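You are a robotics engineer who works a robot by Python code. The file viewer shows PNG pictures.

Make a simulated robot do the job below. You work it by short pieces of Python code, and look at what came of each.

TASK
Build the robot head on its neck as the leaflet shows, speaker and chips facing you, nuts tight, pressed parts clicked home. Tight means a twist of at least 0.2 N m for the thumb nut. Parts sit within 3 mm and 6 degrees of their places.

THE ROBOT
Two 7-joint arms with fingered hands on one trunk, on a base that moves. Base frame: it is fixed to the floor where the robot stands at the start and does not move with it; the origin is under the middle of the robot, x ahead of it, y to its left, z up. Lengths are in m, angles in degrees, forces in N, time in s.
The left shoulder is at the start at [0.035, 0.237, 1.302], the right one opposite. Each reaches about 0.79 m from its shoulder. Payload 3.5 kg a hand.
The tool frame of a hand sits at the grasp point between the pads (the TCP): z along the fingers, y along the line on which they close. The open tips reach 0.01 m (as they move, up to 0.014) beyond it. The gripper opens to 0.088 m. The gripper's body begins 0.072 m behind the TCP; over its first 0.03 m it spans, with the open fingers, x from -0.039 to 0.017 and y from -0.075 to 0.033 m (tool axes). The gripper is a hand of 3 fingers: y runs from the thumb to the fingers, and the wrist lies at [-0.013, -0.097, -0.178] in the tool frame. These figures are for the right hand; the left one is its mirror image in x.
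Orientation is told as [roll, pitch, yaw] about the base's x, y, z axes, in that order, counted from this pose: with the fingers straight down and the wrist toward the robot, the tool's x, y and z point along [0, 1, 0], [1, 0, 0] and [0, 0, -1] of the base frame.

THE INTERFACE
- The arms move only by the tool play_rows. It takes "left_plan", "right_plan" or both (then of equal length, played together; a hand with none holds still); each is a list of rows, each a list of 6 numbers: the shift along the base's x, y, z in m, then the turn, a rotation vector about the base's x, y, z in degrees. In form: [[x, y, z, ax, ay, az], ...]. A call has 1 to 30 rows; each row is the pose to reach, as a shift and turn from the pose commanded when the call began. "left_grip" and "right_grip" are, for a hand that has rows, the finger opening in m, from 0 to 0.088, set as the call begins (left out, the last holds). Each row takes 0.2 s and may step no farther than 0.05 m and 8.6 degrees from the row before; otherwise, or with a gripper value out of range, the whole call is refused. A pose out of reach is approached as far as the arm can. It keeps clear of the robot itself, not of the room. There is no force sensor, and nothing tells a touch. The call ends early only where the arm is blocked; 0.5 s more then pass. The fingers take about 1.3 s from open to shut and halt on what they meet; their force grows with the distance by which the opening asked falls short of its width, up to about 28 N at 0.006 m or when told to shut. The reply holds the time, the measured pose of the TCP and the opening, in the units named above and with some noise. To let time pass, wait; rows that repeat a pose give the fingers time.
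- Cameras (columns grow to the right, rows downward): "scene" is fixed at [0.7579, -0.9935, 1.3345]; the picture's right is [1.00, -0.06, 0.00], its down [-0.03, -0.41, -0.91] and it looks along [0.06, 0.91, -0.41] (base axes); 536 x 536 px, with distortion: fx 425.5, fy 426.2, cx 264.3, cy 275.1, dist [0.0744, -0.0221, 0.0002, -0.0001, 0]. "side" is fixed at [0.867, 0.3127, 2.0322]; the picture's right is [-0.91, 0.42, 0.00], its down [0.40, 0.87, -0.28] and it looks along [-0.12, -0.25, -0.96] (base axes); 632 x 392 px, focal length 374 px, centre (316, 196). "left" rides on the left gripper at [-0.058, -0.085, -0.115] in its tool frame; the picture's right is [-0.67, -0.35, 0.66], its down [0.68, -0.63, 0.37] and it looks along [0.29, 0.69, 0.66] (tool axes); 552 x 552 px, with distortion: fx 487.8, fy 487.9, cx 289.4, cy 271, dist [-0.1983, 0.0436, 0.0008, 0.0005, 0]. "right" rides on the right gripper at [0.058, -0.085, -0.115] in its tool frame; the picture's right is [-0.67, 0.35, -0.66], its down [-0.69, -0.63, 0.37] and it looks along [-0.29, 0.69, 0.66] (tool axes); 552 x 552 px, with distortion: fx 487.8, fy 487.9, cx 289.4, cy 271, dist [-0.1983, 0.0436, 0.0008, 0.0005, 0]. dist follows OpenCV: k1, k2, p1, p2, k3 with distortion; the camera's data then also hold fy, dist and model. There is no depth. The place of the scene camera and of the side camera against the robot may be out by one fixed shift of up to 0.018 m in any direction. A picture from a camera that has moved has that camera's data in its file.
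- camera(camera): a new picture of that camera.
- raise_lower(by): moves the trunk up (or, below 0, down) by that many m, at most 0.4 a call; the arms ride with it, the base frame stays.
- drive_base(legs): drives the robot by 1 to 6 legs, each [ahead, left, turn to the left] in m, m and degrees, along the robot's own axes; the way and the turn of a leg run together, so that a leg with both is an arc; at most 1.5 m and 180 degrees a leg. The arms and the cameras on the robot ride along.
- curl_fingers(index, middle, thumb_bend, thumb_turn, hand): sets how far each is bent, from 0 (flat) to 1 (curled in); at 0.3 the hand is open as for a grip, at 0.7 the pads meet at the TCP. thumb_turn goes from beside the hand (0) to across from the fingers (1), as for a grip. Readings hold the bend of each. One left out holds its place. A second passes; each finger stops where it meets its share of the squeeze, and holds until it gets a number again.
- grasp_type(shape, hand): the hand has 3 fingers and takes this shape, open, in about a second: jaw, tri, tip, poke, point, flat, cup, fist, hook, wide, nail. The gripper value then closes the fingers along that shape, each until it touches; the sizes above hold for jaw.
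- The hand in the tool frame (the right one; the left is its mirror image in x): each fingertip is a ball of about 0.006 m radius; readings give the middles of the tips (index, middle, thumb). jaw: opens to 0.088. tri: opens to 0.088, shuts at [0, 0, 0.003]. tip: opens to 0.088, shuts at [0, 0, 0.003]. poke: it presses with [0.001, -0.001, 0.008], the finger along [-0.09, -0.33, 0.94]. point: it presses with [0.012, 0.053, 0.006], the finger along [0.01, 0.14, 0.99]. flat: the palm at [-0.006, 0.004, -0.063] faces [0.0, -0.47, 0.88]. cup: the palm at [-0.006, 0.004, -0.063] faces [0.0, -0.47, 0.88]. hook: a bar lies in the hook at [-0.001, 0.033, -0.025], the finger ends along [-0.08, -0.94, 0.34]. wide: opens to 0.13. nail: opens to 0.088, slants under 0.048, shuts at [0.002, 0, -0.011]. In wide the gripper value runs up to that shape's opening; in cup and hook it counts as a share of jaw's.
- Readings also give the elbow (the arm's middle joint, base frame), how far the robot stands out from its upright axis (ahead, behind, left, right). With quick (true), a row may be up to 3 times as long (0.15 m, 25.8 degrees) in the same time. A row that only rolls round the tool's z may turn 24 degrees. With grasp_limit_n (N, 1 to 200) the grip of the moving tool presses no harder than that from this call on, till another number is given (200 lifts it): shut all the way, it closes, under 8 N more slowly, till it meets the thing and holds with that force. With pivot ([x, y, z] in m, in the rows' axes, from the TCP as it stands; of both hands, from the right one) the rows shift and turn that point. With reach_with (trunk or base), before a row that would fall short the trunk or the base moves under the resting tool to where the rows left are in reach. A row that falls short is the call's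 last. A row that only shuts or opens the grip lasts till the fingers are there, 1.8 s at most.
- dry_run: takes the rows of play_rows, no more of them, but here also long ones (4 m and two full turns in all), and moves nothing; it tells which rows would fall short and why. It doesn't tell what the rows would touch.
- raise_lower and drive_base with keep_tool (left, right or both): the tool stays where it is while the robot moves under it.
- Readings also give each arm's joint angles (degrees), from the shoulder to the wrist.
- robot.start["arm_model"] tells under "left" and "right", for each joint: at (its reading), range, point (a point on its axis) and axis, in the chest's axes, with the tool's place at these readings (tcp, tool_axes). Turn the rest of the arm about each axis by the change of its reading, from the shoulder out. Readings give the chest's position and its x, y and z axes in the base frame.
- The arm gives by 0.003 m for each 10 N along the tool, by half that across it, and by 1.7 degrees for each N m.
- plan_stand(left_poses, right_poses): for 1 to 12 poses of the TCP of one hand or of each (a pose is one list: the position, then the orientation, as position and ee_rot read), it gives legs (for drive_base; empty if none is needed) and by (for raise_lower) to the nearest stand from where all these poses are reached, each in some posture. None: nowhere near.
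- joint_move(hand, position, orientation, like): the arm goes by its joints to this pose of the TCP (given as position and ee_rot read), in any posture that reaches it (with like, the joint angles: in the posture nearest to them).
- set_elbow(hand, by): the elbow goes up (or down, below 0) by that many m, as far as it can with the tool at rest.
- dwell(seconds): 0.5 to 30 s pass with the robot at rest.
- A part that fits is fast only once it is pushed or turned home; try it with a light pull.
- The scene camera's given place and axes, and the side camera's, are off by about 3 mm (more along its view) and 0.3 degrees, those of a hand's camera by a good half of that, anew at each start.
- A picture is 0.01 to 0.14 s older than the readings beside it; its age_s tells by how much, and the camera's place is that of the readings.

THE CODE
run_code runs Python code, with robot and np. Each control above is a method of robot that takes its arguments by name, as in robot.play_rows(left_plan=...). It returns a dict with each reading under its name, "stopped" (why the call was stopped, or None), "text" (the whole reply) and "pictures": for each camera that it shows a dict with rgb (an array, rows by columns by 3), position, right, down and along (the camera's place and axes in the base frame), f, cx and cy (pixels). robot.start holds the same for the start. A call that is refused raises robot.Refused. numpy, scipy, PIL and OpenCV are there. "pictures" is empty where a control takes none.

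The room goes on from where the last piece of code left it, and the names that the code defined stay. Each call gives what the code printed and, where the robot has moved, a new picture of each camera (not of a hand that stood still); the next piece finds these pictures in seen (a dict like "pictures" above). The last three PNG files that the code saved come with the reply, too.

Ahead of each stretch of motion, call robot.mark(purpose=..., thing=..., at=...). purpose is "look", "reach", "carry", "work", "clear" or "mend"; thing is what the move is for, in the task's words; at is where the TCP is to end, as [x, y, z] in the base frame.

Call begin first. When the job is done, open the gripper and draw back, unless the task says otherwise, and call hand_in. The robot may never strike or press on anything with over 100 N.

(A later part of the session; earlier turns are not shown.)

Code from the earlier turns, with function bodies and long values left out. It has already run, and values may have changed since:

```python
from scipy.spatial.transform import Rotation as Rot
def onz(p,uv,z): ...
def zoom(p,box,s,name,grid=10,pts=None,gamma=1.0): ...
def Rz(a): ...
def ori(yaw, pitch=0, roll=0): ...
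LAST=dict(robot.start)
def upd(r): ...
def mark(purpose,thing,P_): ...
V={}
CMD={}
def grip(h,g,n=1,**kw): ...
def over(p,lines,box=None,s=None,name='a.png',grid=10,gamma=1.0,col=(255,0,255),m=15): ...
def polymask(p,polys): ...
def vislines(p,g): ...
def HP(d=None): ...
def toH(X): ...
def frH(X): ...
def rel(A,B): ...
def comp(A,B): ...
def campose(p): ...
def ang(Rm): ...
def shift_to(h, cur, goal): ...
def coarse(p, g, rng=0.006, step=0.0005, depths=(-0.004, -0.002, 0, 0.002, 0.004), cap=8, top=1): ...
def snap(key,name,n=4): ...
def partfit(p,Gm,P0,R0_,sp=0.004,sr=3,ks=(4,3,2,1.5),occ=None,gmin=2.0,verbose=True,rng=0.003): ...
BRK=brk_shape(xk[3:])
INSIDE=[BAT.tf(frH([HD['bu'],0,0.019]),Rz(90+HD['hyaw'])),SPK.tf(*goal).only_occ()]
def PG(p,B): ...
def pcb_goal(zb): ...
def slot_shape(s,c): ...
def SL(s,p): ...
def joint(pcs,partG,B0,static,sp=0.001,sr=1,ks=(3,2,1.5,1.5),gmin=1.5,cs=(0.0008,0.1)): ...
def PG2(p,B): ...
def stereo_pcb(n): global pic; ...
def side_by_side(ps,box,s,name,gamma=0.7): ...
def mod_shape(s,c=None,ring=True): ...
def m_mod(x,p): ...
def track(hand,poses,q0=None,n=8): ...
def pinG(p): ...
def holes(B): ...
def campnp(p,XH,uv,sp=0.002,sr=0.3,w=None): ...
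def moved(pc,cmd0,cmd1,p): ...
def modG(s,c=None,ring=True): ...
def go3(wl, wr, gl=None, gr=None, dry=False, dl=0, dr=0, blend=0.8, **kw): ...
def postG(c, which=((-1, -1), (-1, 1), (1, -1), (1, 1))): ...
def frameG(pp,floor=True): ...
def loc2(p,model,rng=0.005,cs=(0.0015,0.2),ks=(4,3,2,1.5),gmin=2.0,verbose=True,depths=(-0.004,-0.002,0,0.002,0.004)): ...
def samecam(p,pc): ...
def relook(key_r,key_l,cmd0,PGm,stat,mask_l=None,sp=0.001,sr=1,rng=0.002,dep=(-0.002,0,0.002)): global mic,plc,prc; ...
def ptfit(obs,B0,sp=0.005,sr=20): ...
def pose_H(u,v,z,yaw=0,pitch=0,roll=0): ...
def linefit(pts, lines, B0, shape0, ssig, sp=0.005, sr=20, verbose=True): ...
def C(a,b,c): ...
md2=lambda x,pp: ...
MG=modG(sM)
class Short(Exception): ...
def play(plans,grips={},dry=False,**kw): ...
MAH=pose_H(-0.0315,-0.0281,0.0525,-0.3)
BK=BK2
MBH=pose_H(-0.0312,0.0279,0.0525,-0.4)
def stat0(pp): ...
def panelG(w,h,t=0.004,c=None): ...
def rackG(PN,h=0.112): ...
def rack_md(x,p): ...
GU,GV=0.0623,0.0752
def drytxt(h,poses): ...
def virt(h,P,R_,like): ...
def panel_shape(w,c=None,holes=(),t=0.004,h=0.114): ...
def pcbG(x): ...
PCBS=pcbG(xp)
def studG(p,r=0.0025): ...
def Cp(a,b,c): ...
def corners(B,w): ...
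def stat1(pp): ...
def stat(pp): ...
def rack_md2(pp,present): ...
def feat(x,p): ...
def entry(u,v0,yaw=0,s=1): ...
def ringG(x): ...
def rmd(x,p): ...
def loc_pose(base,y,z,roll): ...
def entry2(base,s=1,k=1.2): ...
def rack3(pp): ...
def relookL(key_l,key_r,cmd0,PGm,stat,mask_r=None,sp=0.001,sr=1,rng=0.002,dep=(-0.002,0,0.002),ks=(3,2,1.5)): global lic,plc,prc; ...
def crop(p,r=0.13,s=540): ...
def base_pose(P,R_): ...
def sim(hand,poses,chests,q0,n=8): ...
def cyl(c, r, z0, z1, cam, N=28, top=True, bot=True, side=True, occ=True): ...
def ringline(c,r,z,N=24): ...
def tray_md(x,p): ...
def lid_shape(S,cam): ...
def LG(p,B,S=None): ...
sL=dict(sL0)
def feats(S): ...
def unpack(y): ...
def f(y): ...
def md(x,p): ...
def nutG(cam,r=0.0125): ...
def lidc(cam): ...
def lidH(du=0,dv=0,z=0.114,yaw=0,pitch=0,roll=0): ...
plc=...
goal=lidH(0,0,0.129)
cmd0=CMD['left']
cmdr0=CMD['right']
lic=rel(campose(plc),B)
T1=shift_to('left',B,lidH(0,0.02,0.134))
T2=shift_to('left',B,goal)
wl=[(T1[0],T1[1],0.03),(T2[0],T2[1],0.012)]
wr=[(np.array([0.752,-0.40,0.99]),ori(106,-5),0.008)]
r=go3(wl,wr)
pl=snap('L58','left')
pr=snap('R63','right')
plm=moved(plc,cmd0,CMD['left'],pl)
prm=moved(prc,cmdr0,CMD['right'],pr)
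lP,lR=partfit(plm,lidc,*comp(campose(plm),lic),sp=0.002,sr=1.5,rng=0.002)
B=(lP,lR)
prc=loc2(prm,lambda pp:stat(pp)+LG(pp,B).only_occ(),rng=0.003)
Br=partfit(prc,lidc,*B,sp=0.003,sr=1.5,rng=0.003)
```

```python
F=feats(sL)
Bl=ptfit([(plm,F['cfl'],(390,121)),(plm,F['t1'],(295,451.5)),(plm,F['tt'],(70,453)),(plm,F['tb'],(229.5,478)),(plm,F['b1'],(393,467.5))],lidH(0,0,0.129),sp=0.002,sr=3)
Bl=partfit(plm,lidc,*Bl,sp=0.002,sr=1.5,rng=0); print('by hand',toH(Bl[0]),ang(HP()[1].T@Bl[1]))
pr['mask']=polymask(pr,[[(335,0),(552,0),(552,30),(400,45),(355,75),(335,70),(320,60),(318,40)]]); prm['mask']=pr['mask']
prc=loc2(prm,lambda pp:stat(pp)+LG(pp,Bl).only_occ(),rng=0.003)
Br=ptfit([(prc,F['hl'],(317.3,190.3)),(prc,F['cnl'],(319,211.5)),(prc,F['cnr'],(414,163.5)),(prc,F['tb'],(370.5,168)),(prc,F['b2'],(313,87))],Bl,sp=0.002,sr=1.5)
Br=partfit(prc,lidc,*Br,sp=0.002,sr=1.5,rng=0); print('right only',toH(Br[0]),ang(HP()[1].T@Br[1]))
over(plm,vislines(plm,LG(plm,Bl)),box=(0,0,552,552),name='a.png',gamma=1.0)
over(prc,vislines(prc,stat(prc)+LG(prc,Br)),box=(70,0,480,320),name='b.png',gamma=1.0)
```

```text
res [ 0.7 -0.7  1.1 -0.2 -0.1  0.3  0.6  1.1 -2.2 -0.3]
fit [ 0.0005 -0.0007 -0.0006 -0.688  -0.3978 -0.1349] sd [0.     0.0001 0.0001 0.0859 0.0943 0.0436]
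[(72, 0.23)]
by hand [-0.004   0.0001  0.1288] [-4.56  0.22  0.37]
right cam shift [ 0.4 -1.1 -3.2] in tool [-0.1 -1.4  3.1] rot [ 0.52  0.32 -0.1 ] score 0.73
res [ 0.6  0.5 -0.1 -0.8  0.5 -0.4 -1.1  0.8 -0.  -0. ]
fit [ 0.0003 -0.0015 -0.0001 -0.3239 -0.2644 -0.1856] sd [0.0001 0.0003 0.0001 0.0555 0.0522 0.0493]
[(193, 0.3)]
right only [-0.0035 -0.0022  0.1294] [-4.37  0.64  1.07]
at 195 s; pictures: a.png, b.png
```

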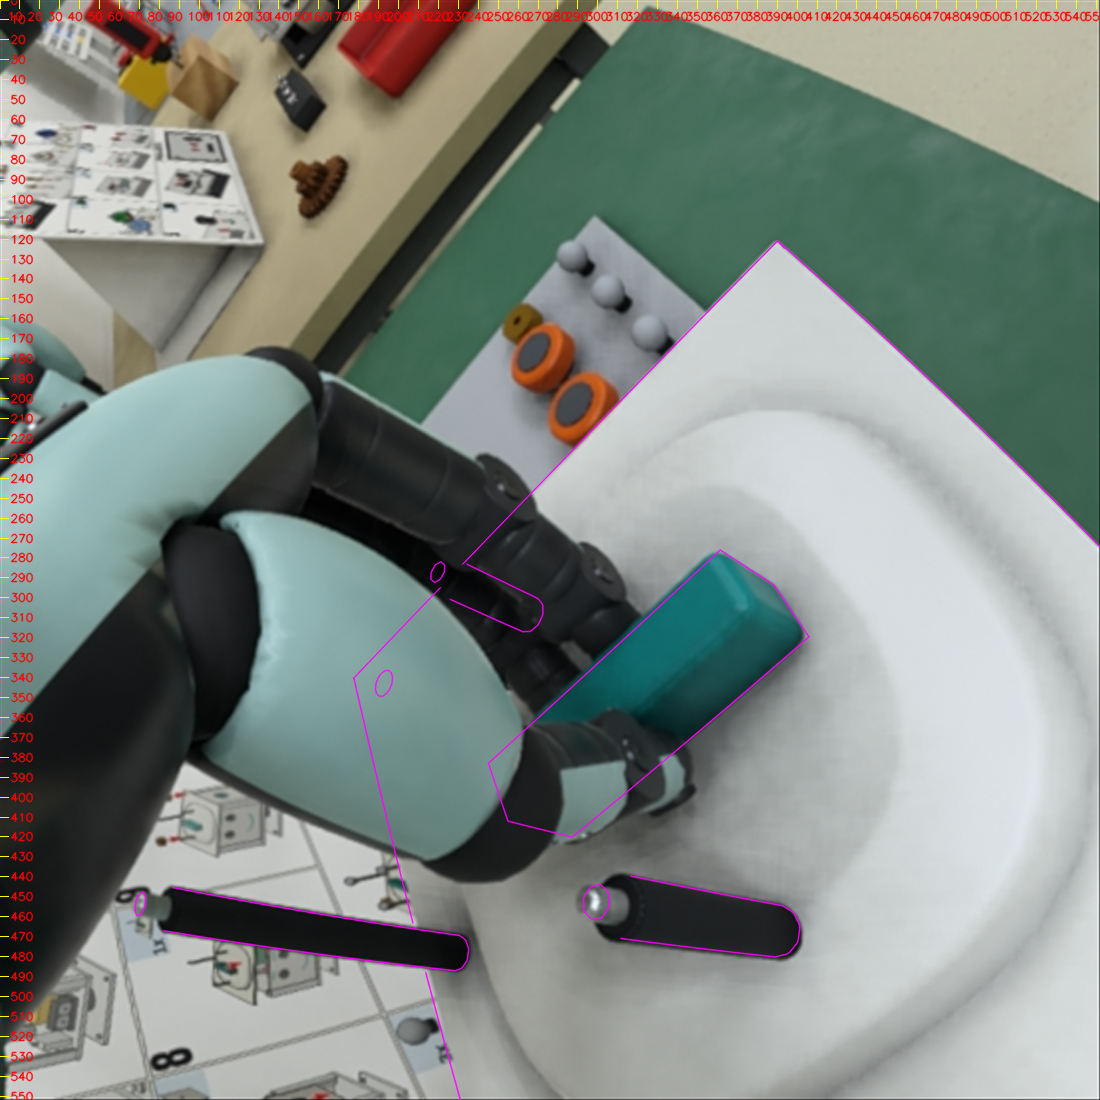

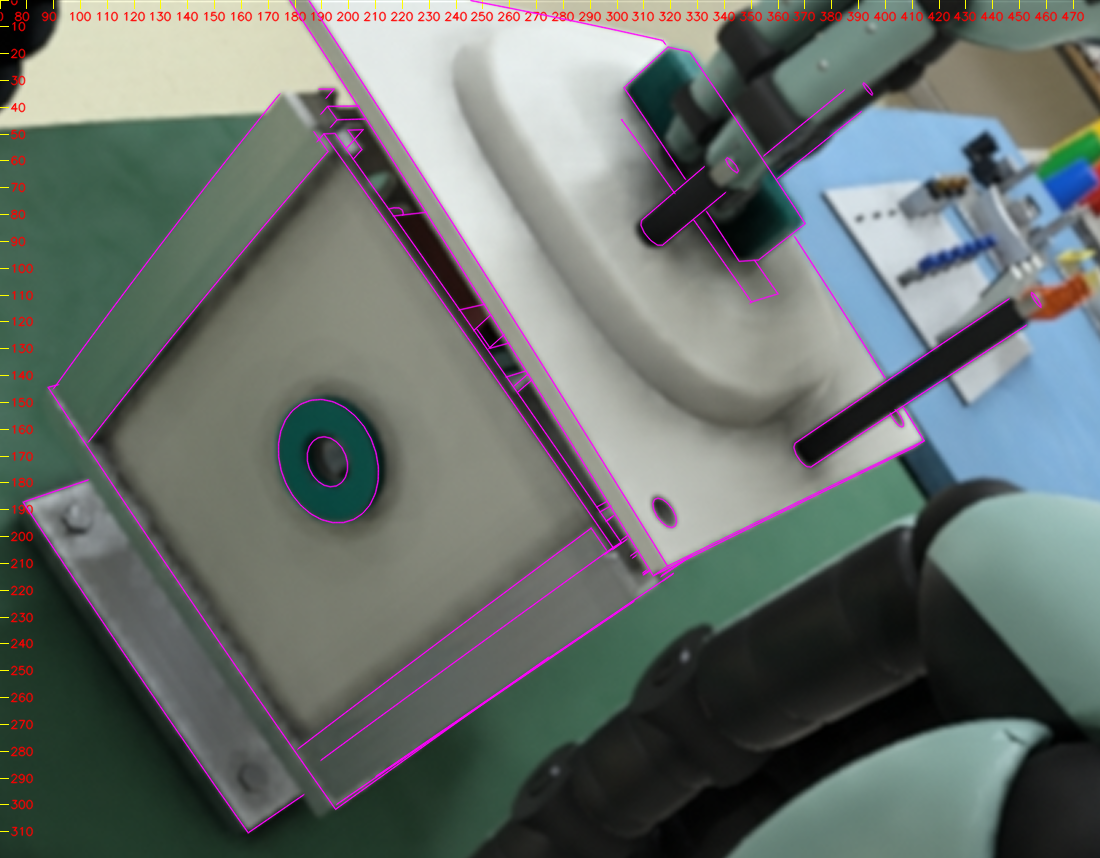

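```python
print('meas vs moved', (pr['position']-prm['position'])*1000, Rot.from_matrix(rel(campose(prm),campose(pr))[1]).as_rotvec(degrees=True))
for cs_ in((0.0007,0.08),(0.0015,0.2),(0.004,0.6)):
    c=loc2(prm,lambda pp:stat(pp)+LG(pp,Bl).only_occ(),rng=0.003,cs=cs_,depths=(0,))
    b=partfit(c,lidc,*Br,sp=0.002,sr=1.5,rng=0,verbose=False); print(cs_,toH(b[0]),ang(HP()[1].T@b[1]))
over(prm,vislines(prm,stat(prm)+LG(prm,Bl)),box=(70,0,480,320),name='b.png',gamma=1.0)
```

```text
meas vs moved [-1.68   -1.8753 -2.1604] [ 0.4402  0.1922 -0.112 ]
right cam shift [-0.4 -0.1 -1.1] in tool [ 0.4 -0.1  1.1] rot [ 0.12  0.03 -0.08] score 0.73
(0.0007, 0.08) [-0.0033 -0.0021  0.1289] [-4.53  0.56  0.6 ]
right cam shift [ 0.4 -1.1 -3.2] in tool [-0.1 -1.4  3.1] rot [ 0.52  0.32 -0.1 ] score 0.73
(0.0015, 0.2) [-0.0035 -0.0022  0.1295] [-4.36  0.64  1.06]
right cam shift [ 0.8 -1.3 -3.6] in tool [-0.5 -1.7  3.5] rot [ 0.62  0.35 -0.12] score 0.73
(0.004, 0.6) [-0.0035 -0.0023  0.1295] [-4.3   0.67  1.14]
at 195 s; pictures: b.png
```

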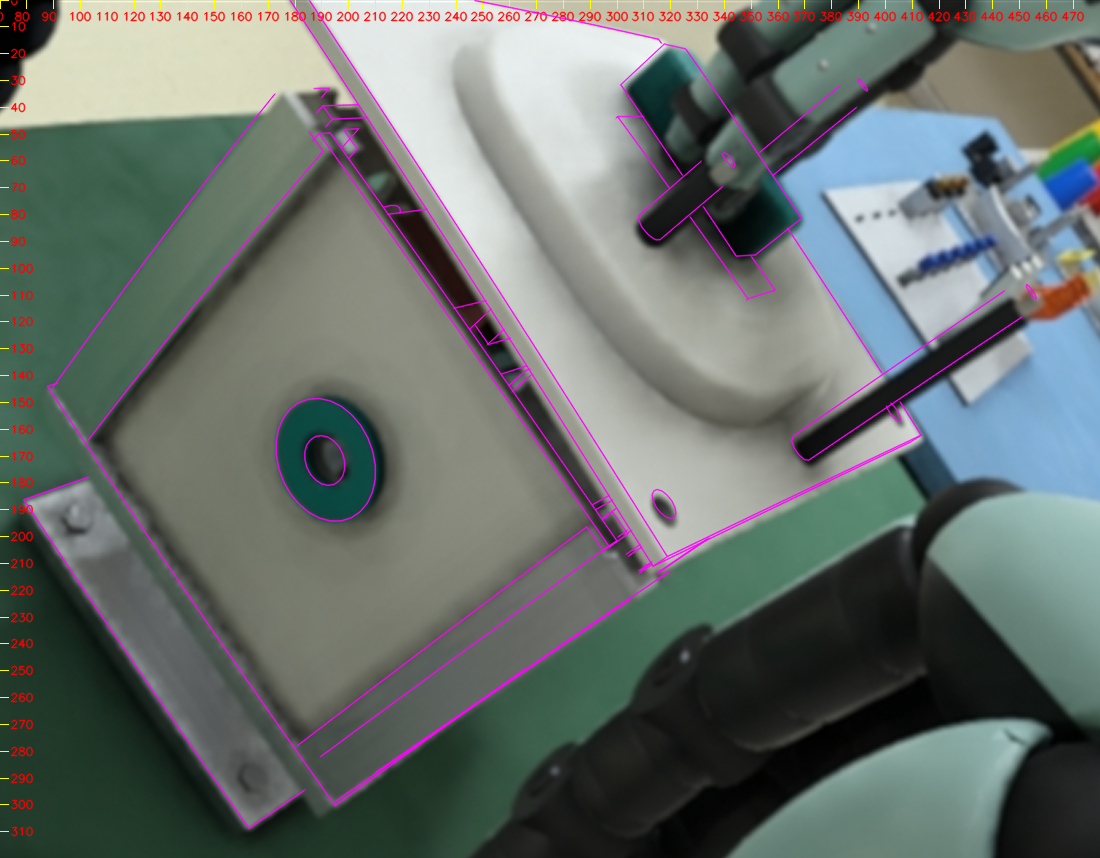

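```python
def stat1(pp): return frameG(pp)+INSIDE[0]+INSIDE[1]+PCBS+BRK.tf(*BK)+MG.tf(*MAH)+MG.tf(*MBH)+studG(pp)
pd0=V['D60']; pd1=snap('D61','side',12)
pdc=loc2(pd0,stat,rng=0.004,cs=(0.003,0.05),ks=(2,1.5,1),depths=(0,))
over(pdc,vislines(pdc,stat(pdc)),box=(285,140,370,230),name='a.png')
pd1c=samecam(pd1,pdc)
over(pd1c,vislines(pd1c,LG(pd1c,Bl)),box=(285,140,370,230),name='b.png')
zoom(pd1c,(285,140,370,230),12,'c.png')
```

```text
side cam shift [-2.1 -1.7  3.1] in tool  rot [0.   0.01 0.02] score 0.9
at 195 s; pictures: a.png, b.png, c.png
```

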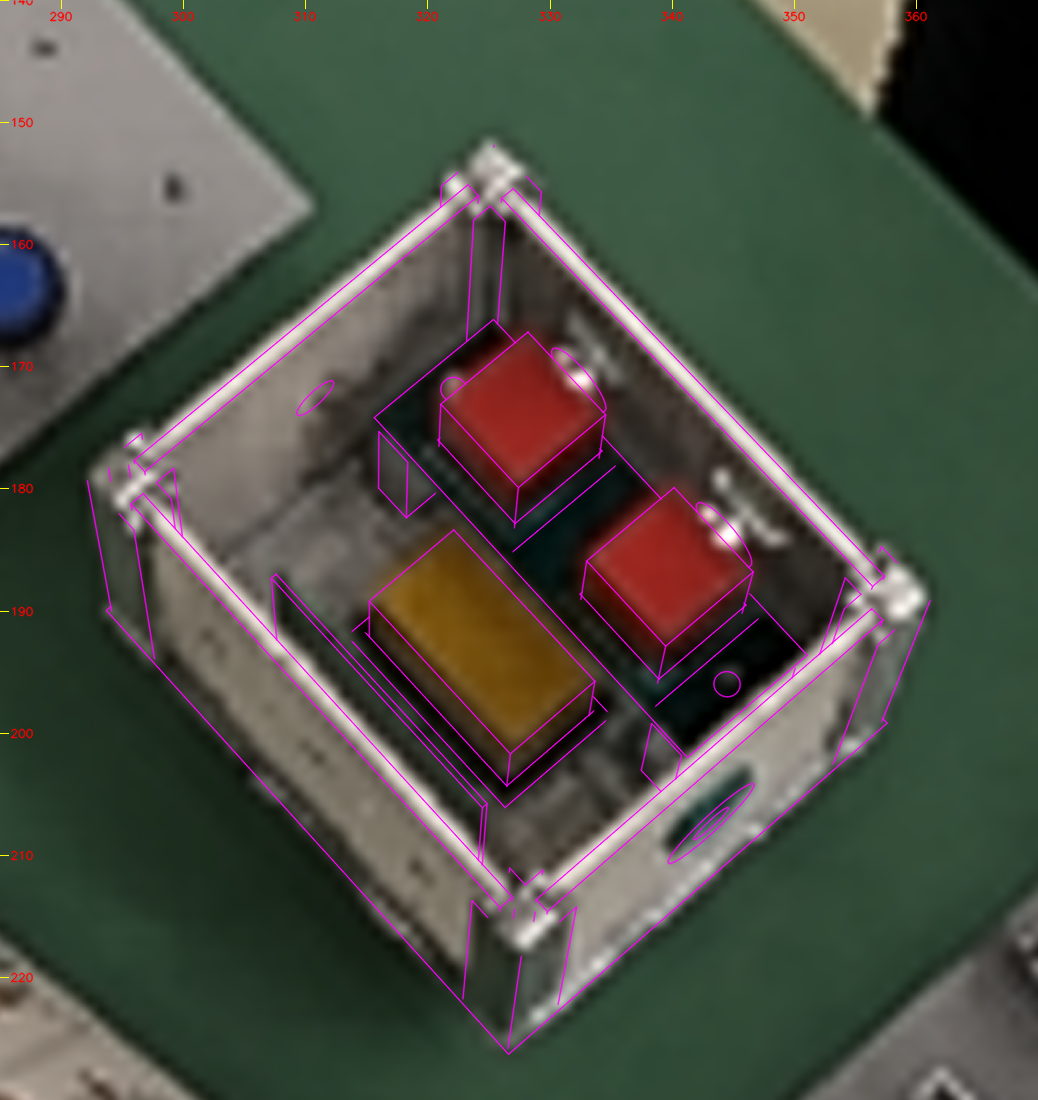

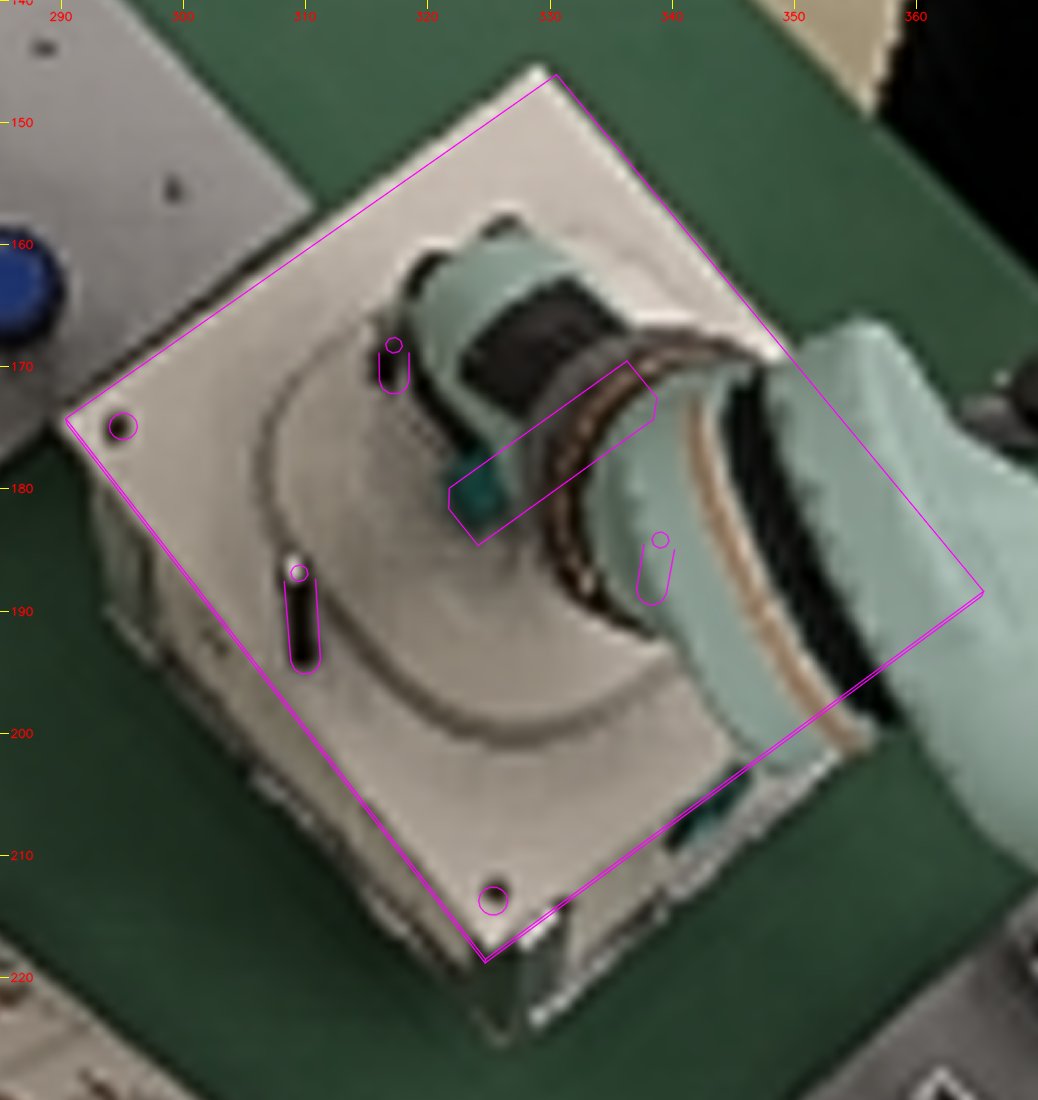

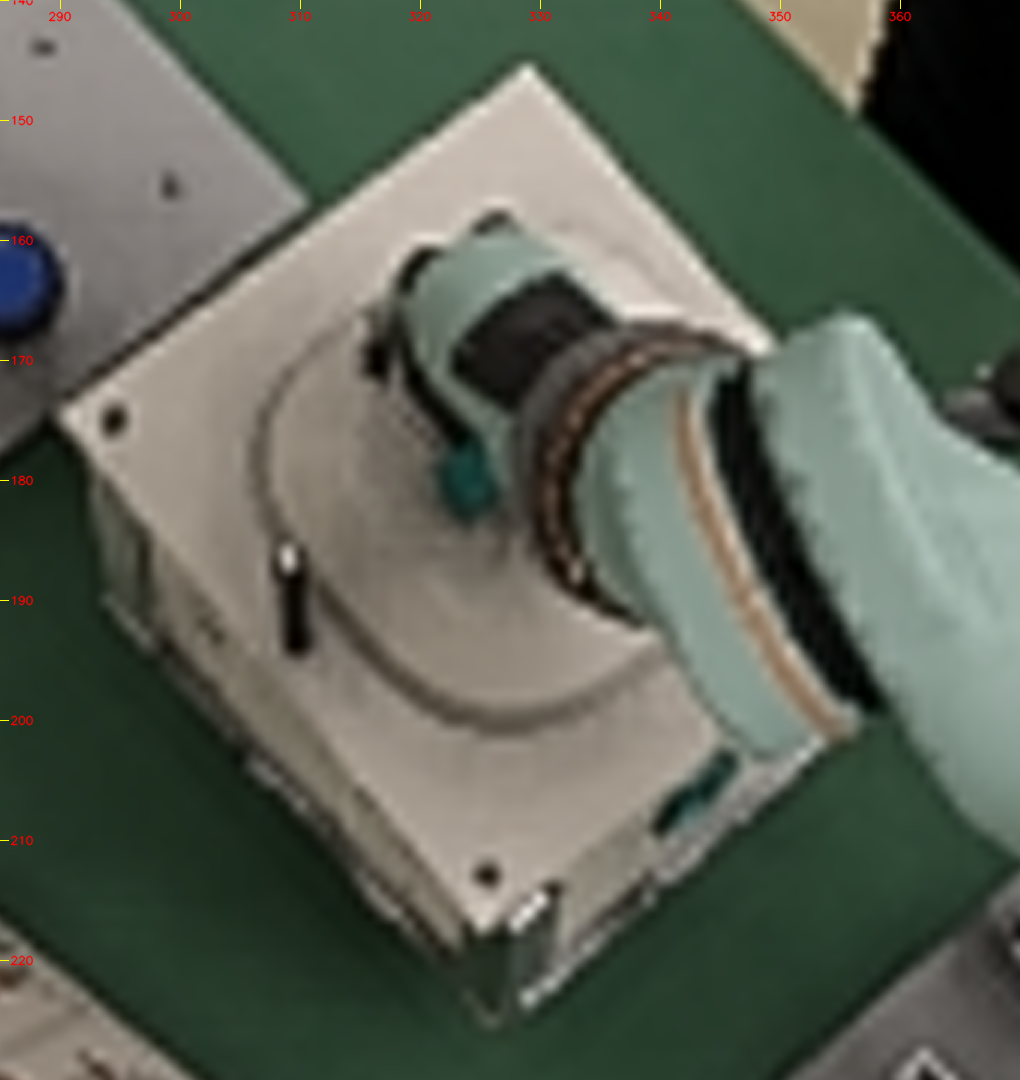

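```python
def lidlook(kl,kr,kd,B0,plref,prref,tight=(0.0007,0.1),show_=True):
    pl=snap(kl,'left'); pr=snap(kr,'right'); pd=samecam(snap(kd,'side',12),pdc)
    plm=moved(plref,plref['cmd'],CMD['left'],pl); prm=moved(prref,prref['cmd'],CMD['right'],pr)
    prm['mask']=polymask(prm,[[(335,0),(552,0),(552,30),(400,45),(355,75),(335,70),(320,60),(318,40)]])
    pd['mask']=polymask(pd,[[(316,160),(326,155),(338,164),(350,164),(400,150),(400,240),(356,205),(345,205),(330,194),(318,178)]])
    return plm,prm,pd
plm['cmd']=CMD['left']; prm['cmd']=CMD['right']
prc=loc2(prm,lambda pp:stat(pp)+LG(pp,Bl).only_occ(),rng=0.003,cs=(0.0008,0.1),depths=(0,)); prc['cmd']=CMD['right']
plm,prm,pd=lidlook('L59','R64','D62',Bl,plm,prc)
print(np.abs(V['L59']['rgb'].astype(float)-V['L58']['rgb']).mean(), LAST['time'])
best=None
for yw in(-5,-4,-3,-2,-1):
    b=partfit(plm,lidc,Bl[0],Rz(yw+4.56)@Bl[1],sp=0.002,sr=1.5,rng=0.002,verbose=False); print(yw,toH(b[0]),ang(HP()[1].T@b[1]))
over(plm,vislines(plm,LG(plm,Bl)),box=(0,0,552,552),name='a.png',gamma=1.0)
over(prm,vislines(prm,stat(prm)+LG(prm,Br)),box=(70,0,480,320),name='b.png',gamma=1.0)
```

```text
right cam shift [-0.3 -0.3 -1.9] in tool [ 0.4 -0.4  1.9] rot [ 0.23  0.15 -0.06] score 0.75
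1.101566328852482 194.7
-5 [-0.004   0.      0.1288] [-4.56  0.22  0.36]
-4 [-0.004   0.      0.1288] [-4.56  0.22  0.36]
-3 [-0.0041 -0.0001  0.1283] [-4.52  0.56  0.31]
-2 [-0.004   0.0012  0.1284] [-3.12 -0.12 -0.17]
-1 [-0.0049  0.0029  0.1306] [-1.7   1.28  0.82]
at 195 s; pictures: a.png, b.png
```

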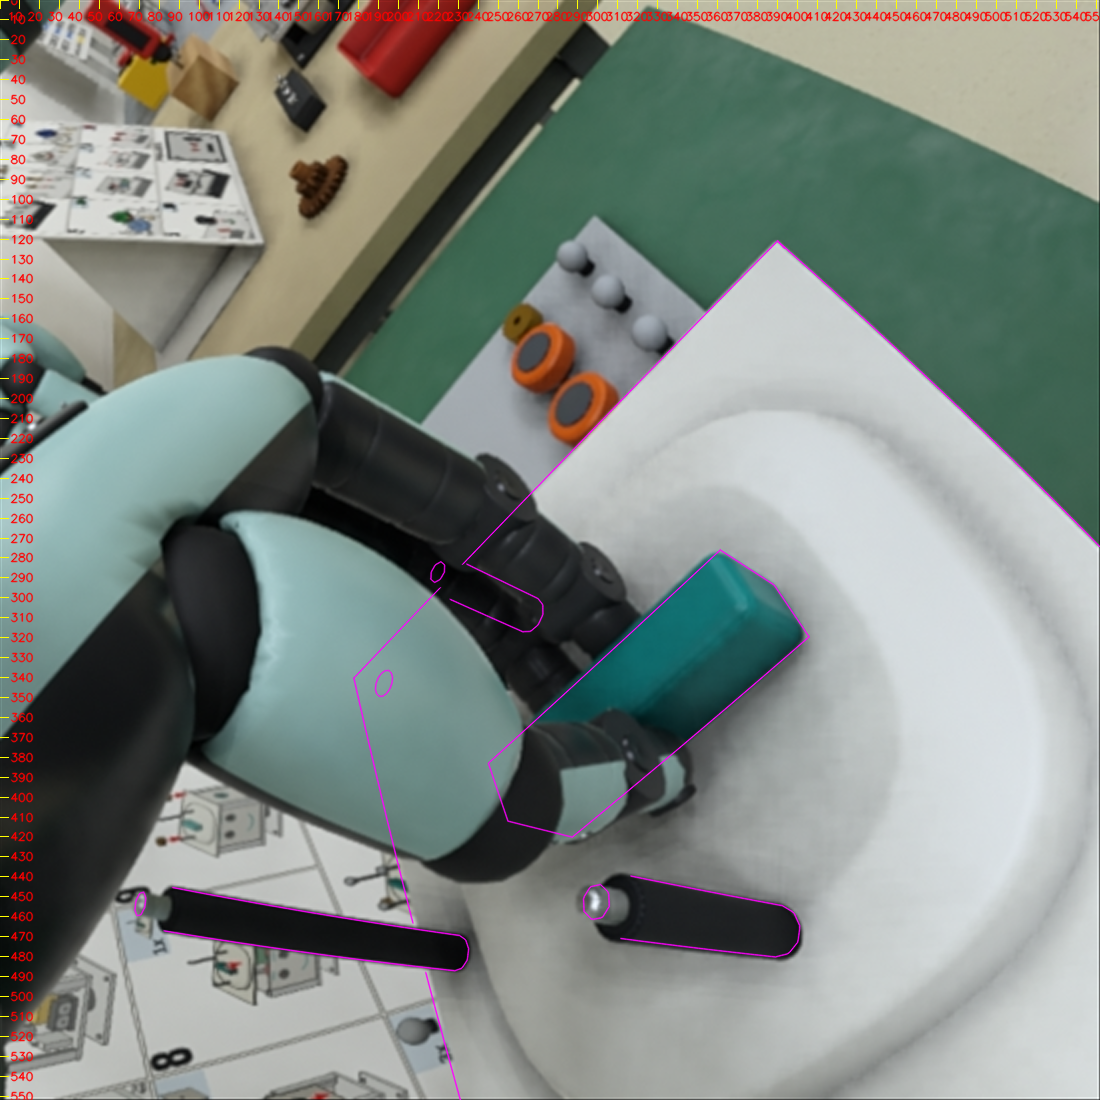

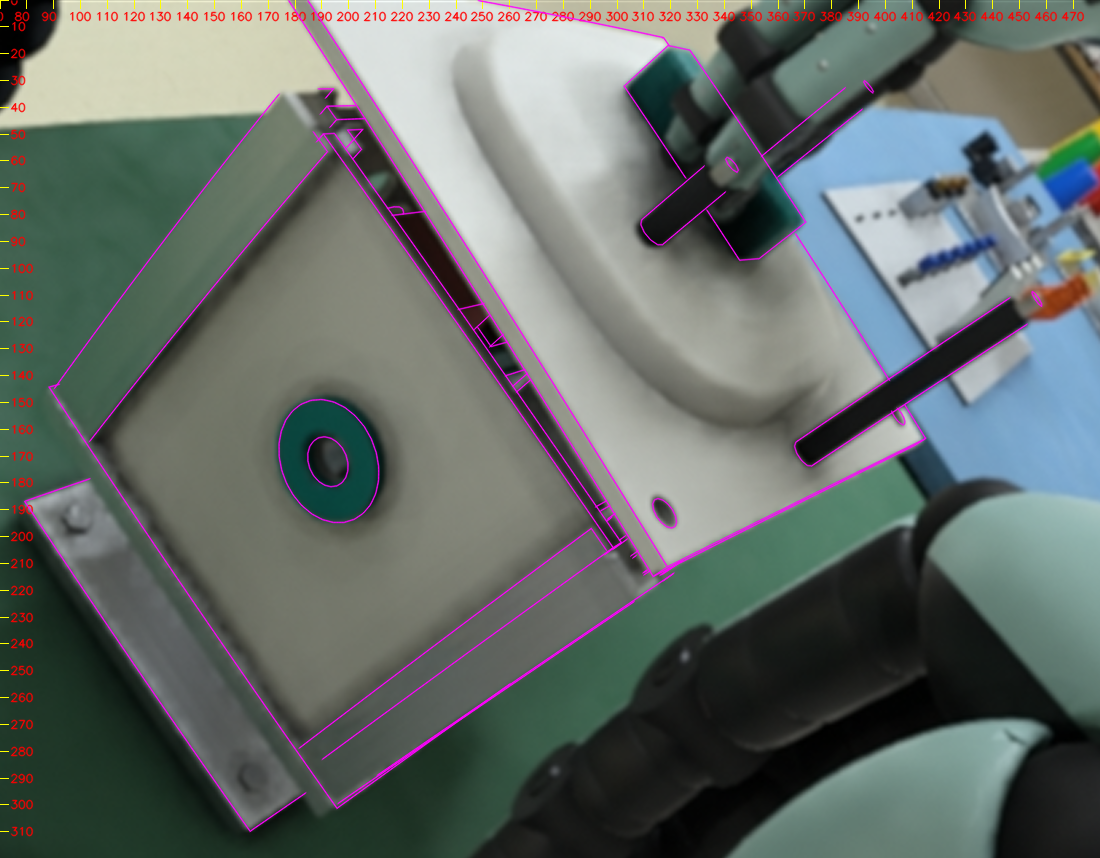

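```python
print({k:V[k].get('age_s') for k in('L59','R64','D62')})
b=partfit(pd,lidc,Bl[0],Bl[1],sp=(0.003,0.003,0.0003),sr=(0.2,0.2,3),rng=0.003,ks=(2,1.5,1)); print('side',toH(b[0]),ang(HP()[1].T@b[1]))
over(pd,vislines(pd,LG(pd,b)),box=(285,140,370,230),name='a.png')
for nm_,uv in(('hl',(294.6,175.0)),('hr',(325.6,212.9))): print(nm_,toH(onz(pd,[uv],frH([0,0,0.133])[2])[0]), toH(Br[0]+Br[1]@np.array(F[nm_])))
```

```text
{'L59': 0.052, 'R64': 0.046, 'D62': 0.108}
fit [ 0.0011 -0.0024 -0.      0.0867  0.0605  1.6705] sd [0.0002 0.0002 0.0003 0.1825 0.1858 0.165 ]
[(147, 0.18)]
side [-0.0046 -0.0024  0.1291] [-2.89  0.29  0.45]
hl [ 0.0575 -0.0805  0.133 ] [ 0.0568 -0.0822  0.1313]
hr [0.0657 0.0685 0.133 ] [0.0683 0.0677 0.1341]
at 195 s; pictures: a.png
```

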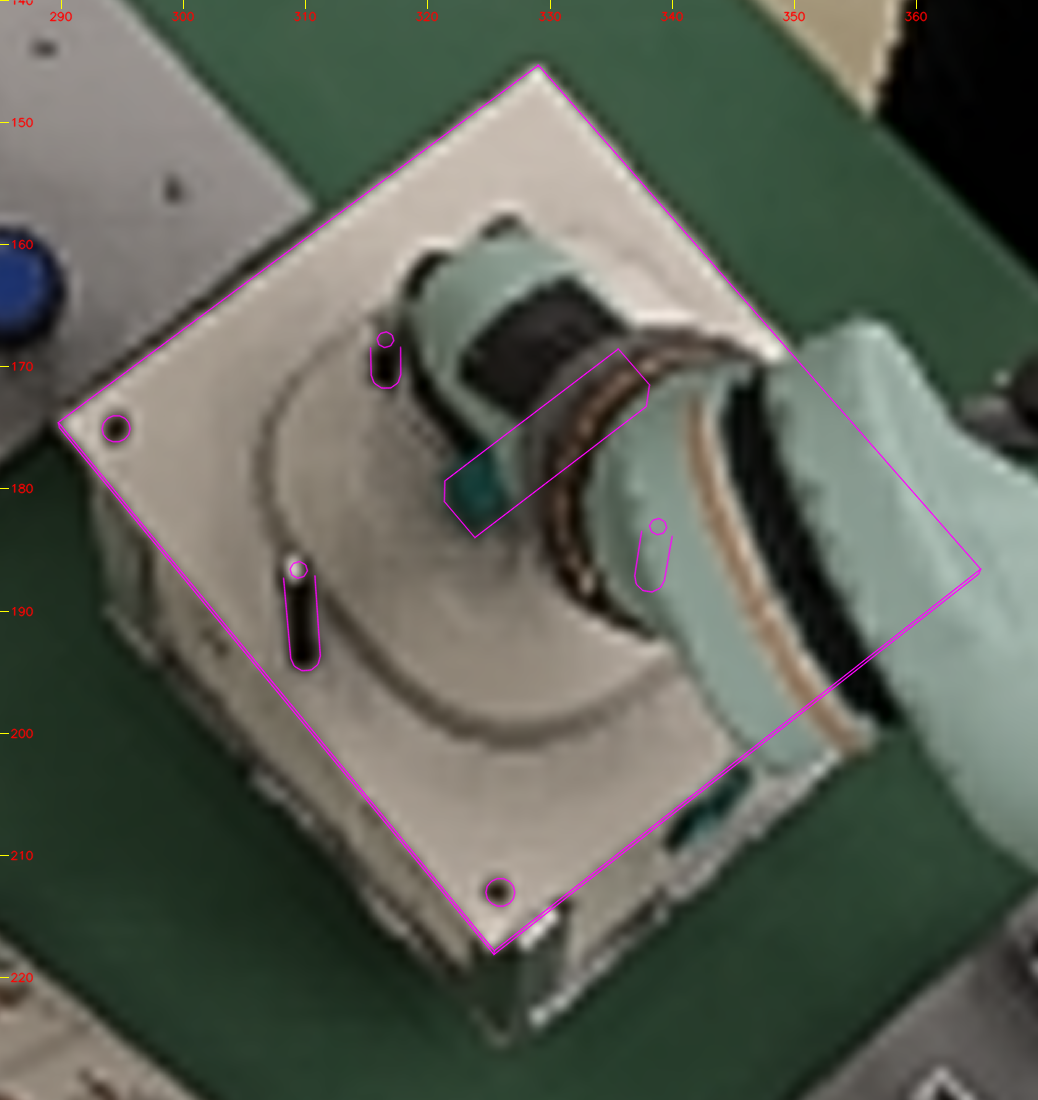

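```python
mark('carry','lid',frH(np.array([-0.009,0,0.145])))
r=grip('left',0.0,n=4,grasp_limit_n=12)
plm,prm,pd=lidlook('L60','R65','D63',Bl,plm,prc)
def scan(p,B0,yaws=(-6,-4.5,-3,-1.5,0,1.5,3)):
    out=[]
    for yw in yaws:
        b0=(B0[0],HP()[1]@Rz(yw)); 
        t,s=coarse(p,LG(p,b0),rng=0.003,step=0.0004,depths=(0,),cap=5); out.append((s,yw,t))
    s,yw,t=max(out,key=lambda a:a[0]); print([(round(float(a[0]),2),a[1]) for a in out])
    return (B0[0]+t,HP()[1]@Rz(yw))
b0=scan(plm,Bl); Bl=partfit(plm,lidc,*b0,sp=0.002,sr=1.5,rng=0); print('left',toH(Bl[0]),ang(HP()[1].T@Bl[1]))
Br=partfit(prm,lidc,*Bl,sp=0.002,sr=1.5,rng=0.003); print('right',toH(Br[0]),ang(HP()[1].T@Br[1]))
b=partfit(pd,lidc,Bl[0],Bl[1],sp=(0.003,0.003,0.0003),sr=(0.2,0.2,3),rng=0.003,ks=(2,1.5,1)); print('side',toH(b[0]),ang(HP()[1].T@b[1]))
print({k:V[k].get('age_s') for k in('L60','R65','D63')})
over(plm,vislines(plm,LG(plm,Bl)),box=(0,0,552,552),name='a.png',gamma=1.0)
over(prm,vislines(prm,stat(prm)+LG(prm,Br)),box=(70,0,480,320),name='b.png',gamma=1.0)
```

```text
left open 0.0076 at [ 0.6485 -0.1916  0.9974] ypr [-92.5   0.    0.4] tips [[-0.0058, 0.0107, 0.0041], [0.0107, 0.0097, 0.0026], [0.0, -0.0115, 0.0016]] t 195.7
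[(0.6, -6), (0.66, -4.5), (0.77, -3), (0.88, -1.5), (0.74, 0), (0.65, 1.5), (0.62, 3)]
fit [ 0.0004 -0.0005 -0.0007 -0.294  -0.6239 -0.3239] sd [0.     0.0001 0.0001 0.1291 0.0949 0.0498]
[(62, 0.28)]
left [-0.0034 -0.0005  0.1282] [-1.82 -0.63 -0.28]
fit [-0.0001  0.0005  0.0021  1.9572  0.3683  0.1311] sd [0.     0.0003 0.0001 0.0566 0.0493 0.0458]
[(191, 0.2)]
right [-0.0027 -0.0005  0.1286] [-1.71 -0.21  1.67]
fit [ 0.0007 -0.0017 -0.      0.2066  0.0811  0.5738] sd [0.0002 0.0002 0.0003 0.184  0.1857 0.1719]
[(151, 0.21)]
side [-0.0039 -0.0022  0.1284] [-1.25 -0.55 -0.07]
{'L60': 0.054, 'R65': 0.048, 'D63': 0.11}
at 196 s; pictures: scene, side, a.png, b.png
```

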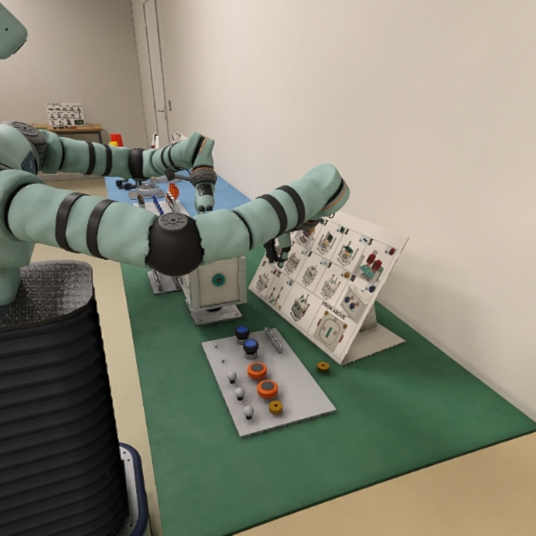

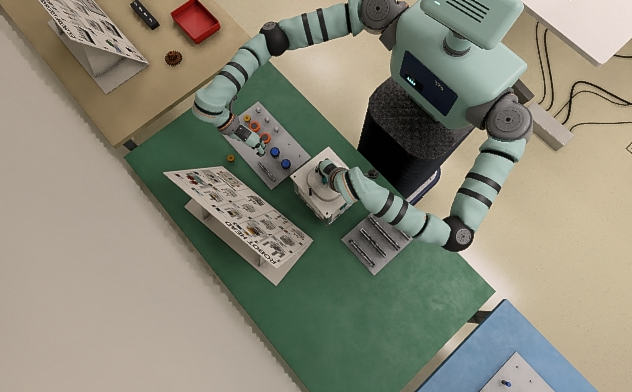

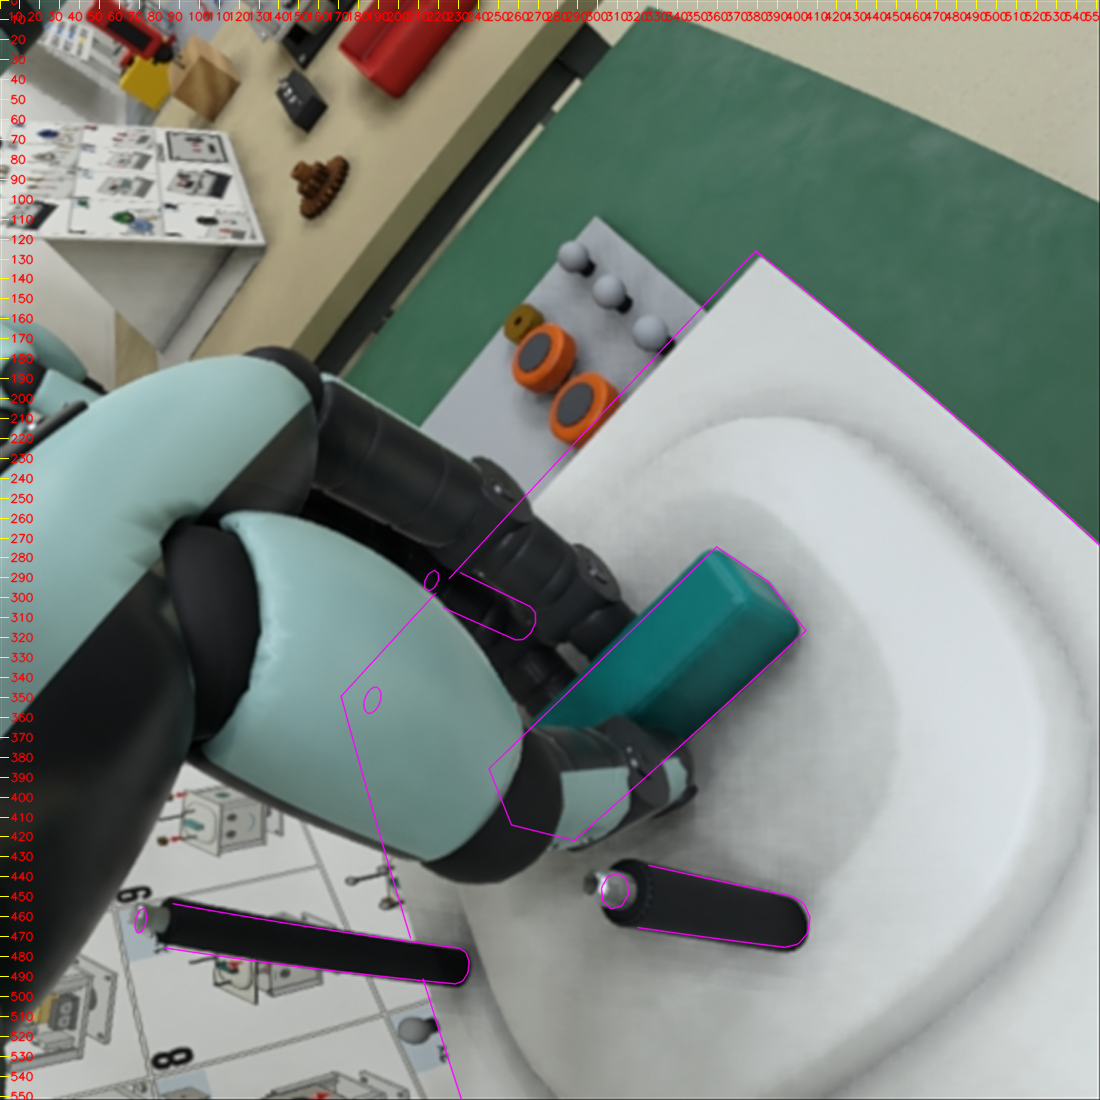

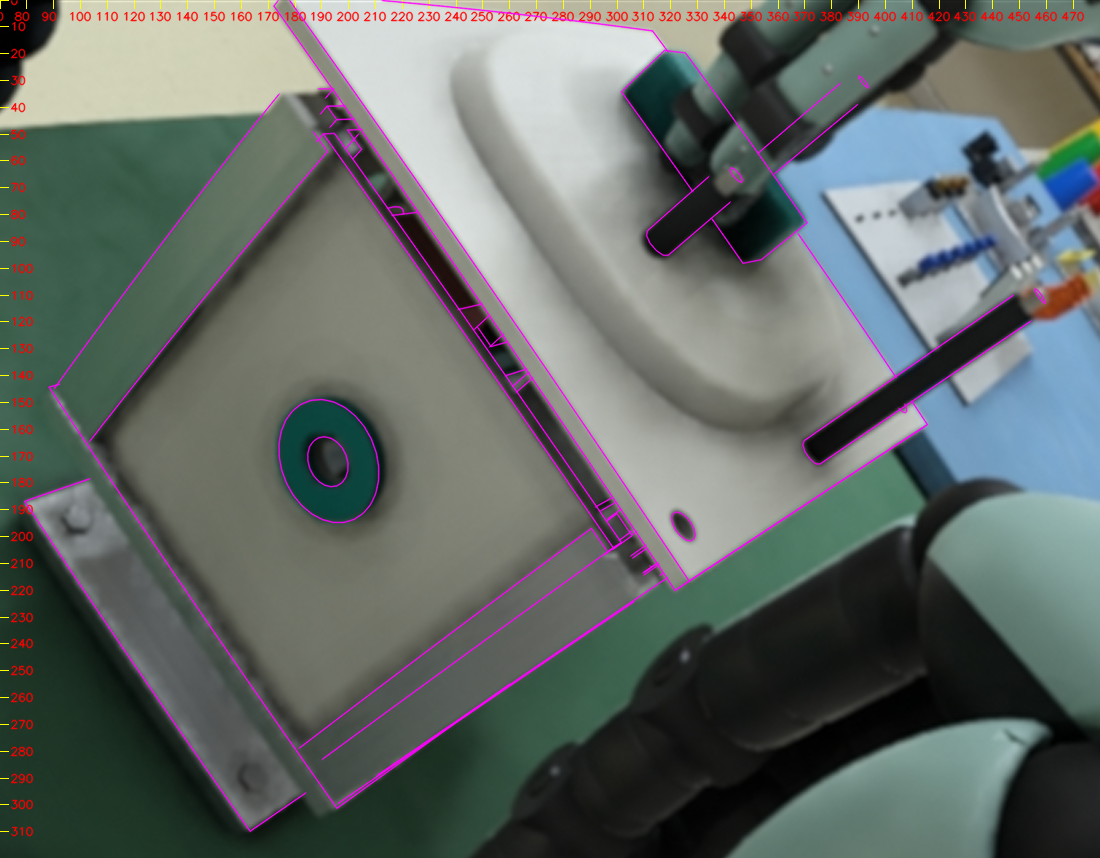

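```python
r=upd(robot.dwell(seconds=1.0)); print(LAST['left_fingertips'],LAST['left_opening'],LAST['time'])
def lidmeas(kl,kr,kd,B0,draw=True):
    global plm,prm,pd
    plm,prm,pd=lidlook(kl,kr,kd,B0,plm,prc)
    best=None
    for yw in(-3,-1.5,0,1.5,3):
        b=partfit(prm,lidc,B0[0],Rz(yw)@B0[1],sp=0.002,sr=1.5,rng=0.003,verbose=False)
        s=coarse(prm,LG(prm,b),rng=0.0003,step=0.0003,depths=(0,),cap=5)[1]
        if best is None or s>best[0]: best=(s,b)
    Br=best[1]; print('right',toH(Br[0]),ang(HP()[1].T@Br[1]),round(float(best[0]),2))
    Bl=partfit(plm,lidc,*Br,sp=0.002,sr=1.0,rng=0.003,verbose=False); print('left ',toH(Bl[0]),ang(HP()[1].T@Bl[1]))
    b=partfit(pd,lidc,Br[0],Br[1],sp=(0.003,0.003,0.0003),sr=(0.2,0.2,3),rng=0.003,ks=(2,1.5,1),verbose=False); print('side ',toH(b[0]),ang(HP()[1].T@b[1]))
    for nm_,bb in(('right',Br),('left',Bl),('side',b)): print(nm_,'holes-studs mm',[((toH(bb[0]+bb[1]@np.array([sL['hx'],s*GV,0]))-np.array([GU,s*GV,0.126]))*1000).round(1).tolist() for s in(-1,1)])
    if draw:
        over(plm,vislines(plm,LG(plm,Bl)),box=(0,0,552,552),name='a.png',gamma=1.0)
        over(prm,vislines(prm,stat(prm)+LG(prm,Br)),box=(70,0,480,320),name='b.png',gamma=1.0)
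    return Br,Bl,b
Br,Bl,Bs=lidmeas('L61','R66','D64',Br)
```

```text
[[-0.0058, 0.0107, 0.0041], [0.0107, 0.0097, 0.0026], [-0.0005, -0.0117, 0.0011]] 0.0082 196.7
right [-0.0028 -0.0006  0.1287] [-1.78 -0.02  1.44] 0.98
left  [-0.0035  0.0003  0.128 ] [-1.9  -0.09  0.93]
side  [-0.0041 -0.002   0.1289] [-1.44  0.    1.5 ]
right holes-studs mm [[-1.3, -2.6, 0.8], [3.4, -2.7, 4.6]]
left holes-studs mm [[-2.2, -1.8, 0.9], [2.8, -1.9, 3.4]]
side holes-studs mm [[-2.2, -3.6, 1.0], [1.6, -3.7, 4.9]]
at 197 s; pictures: scene, side, a.png, b.png
```

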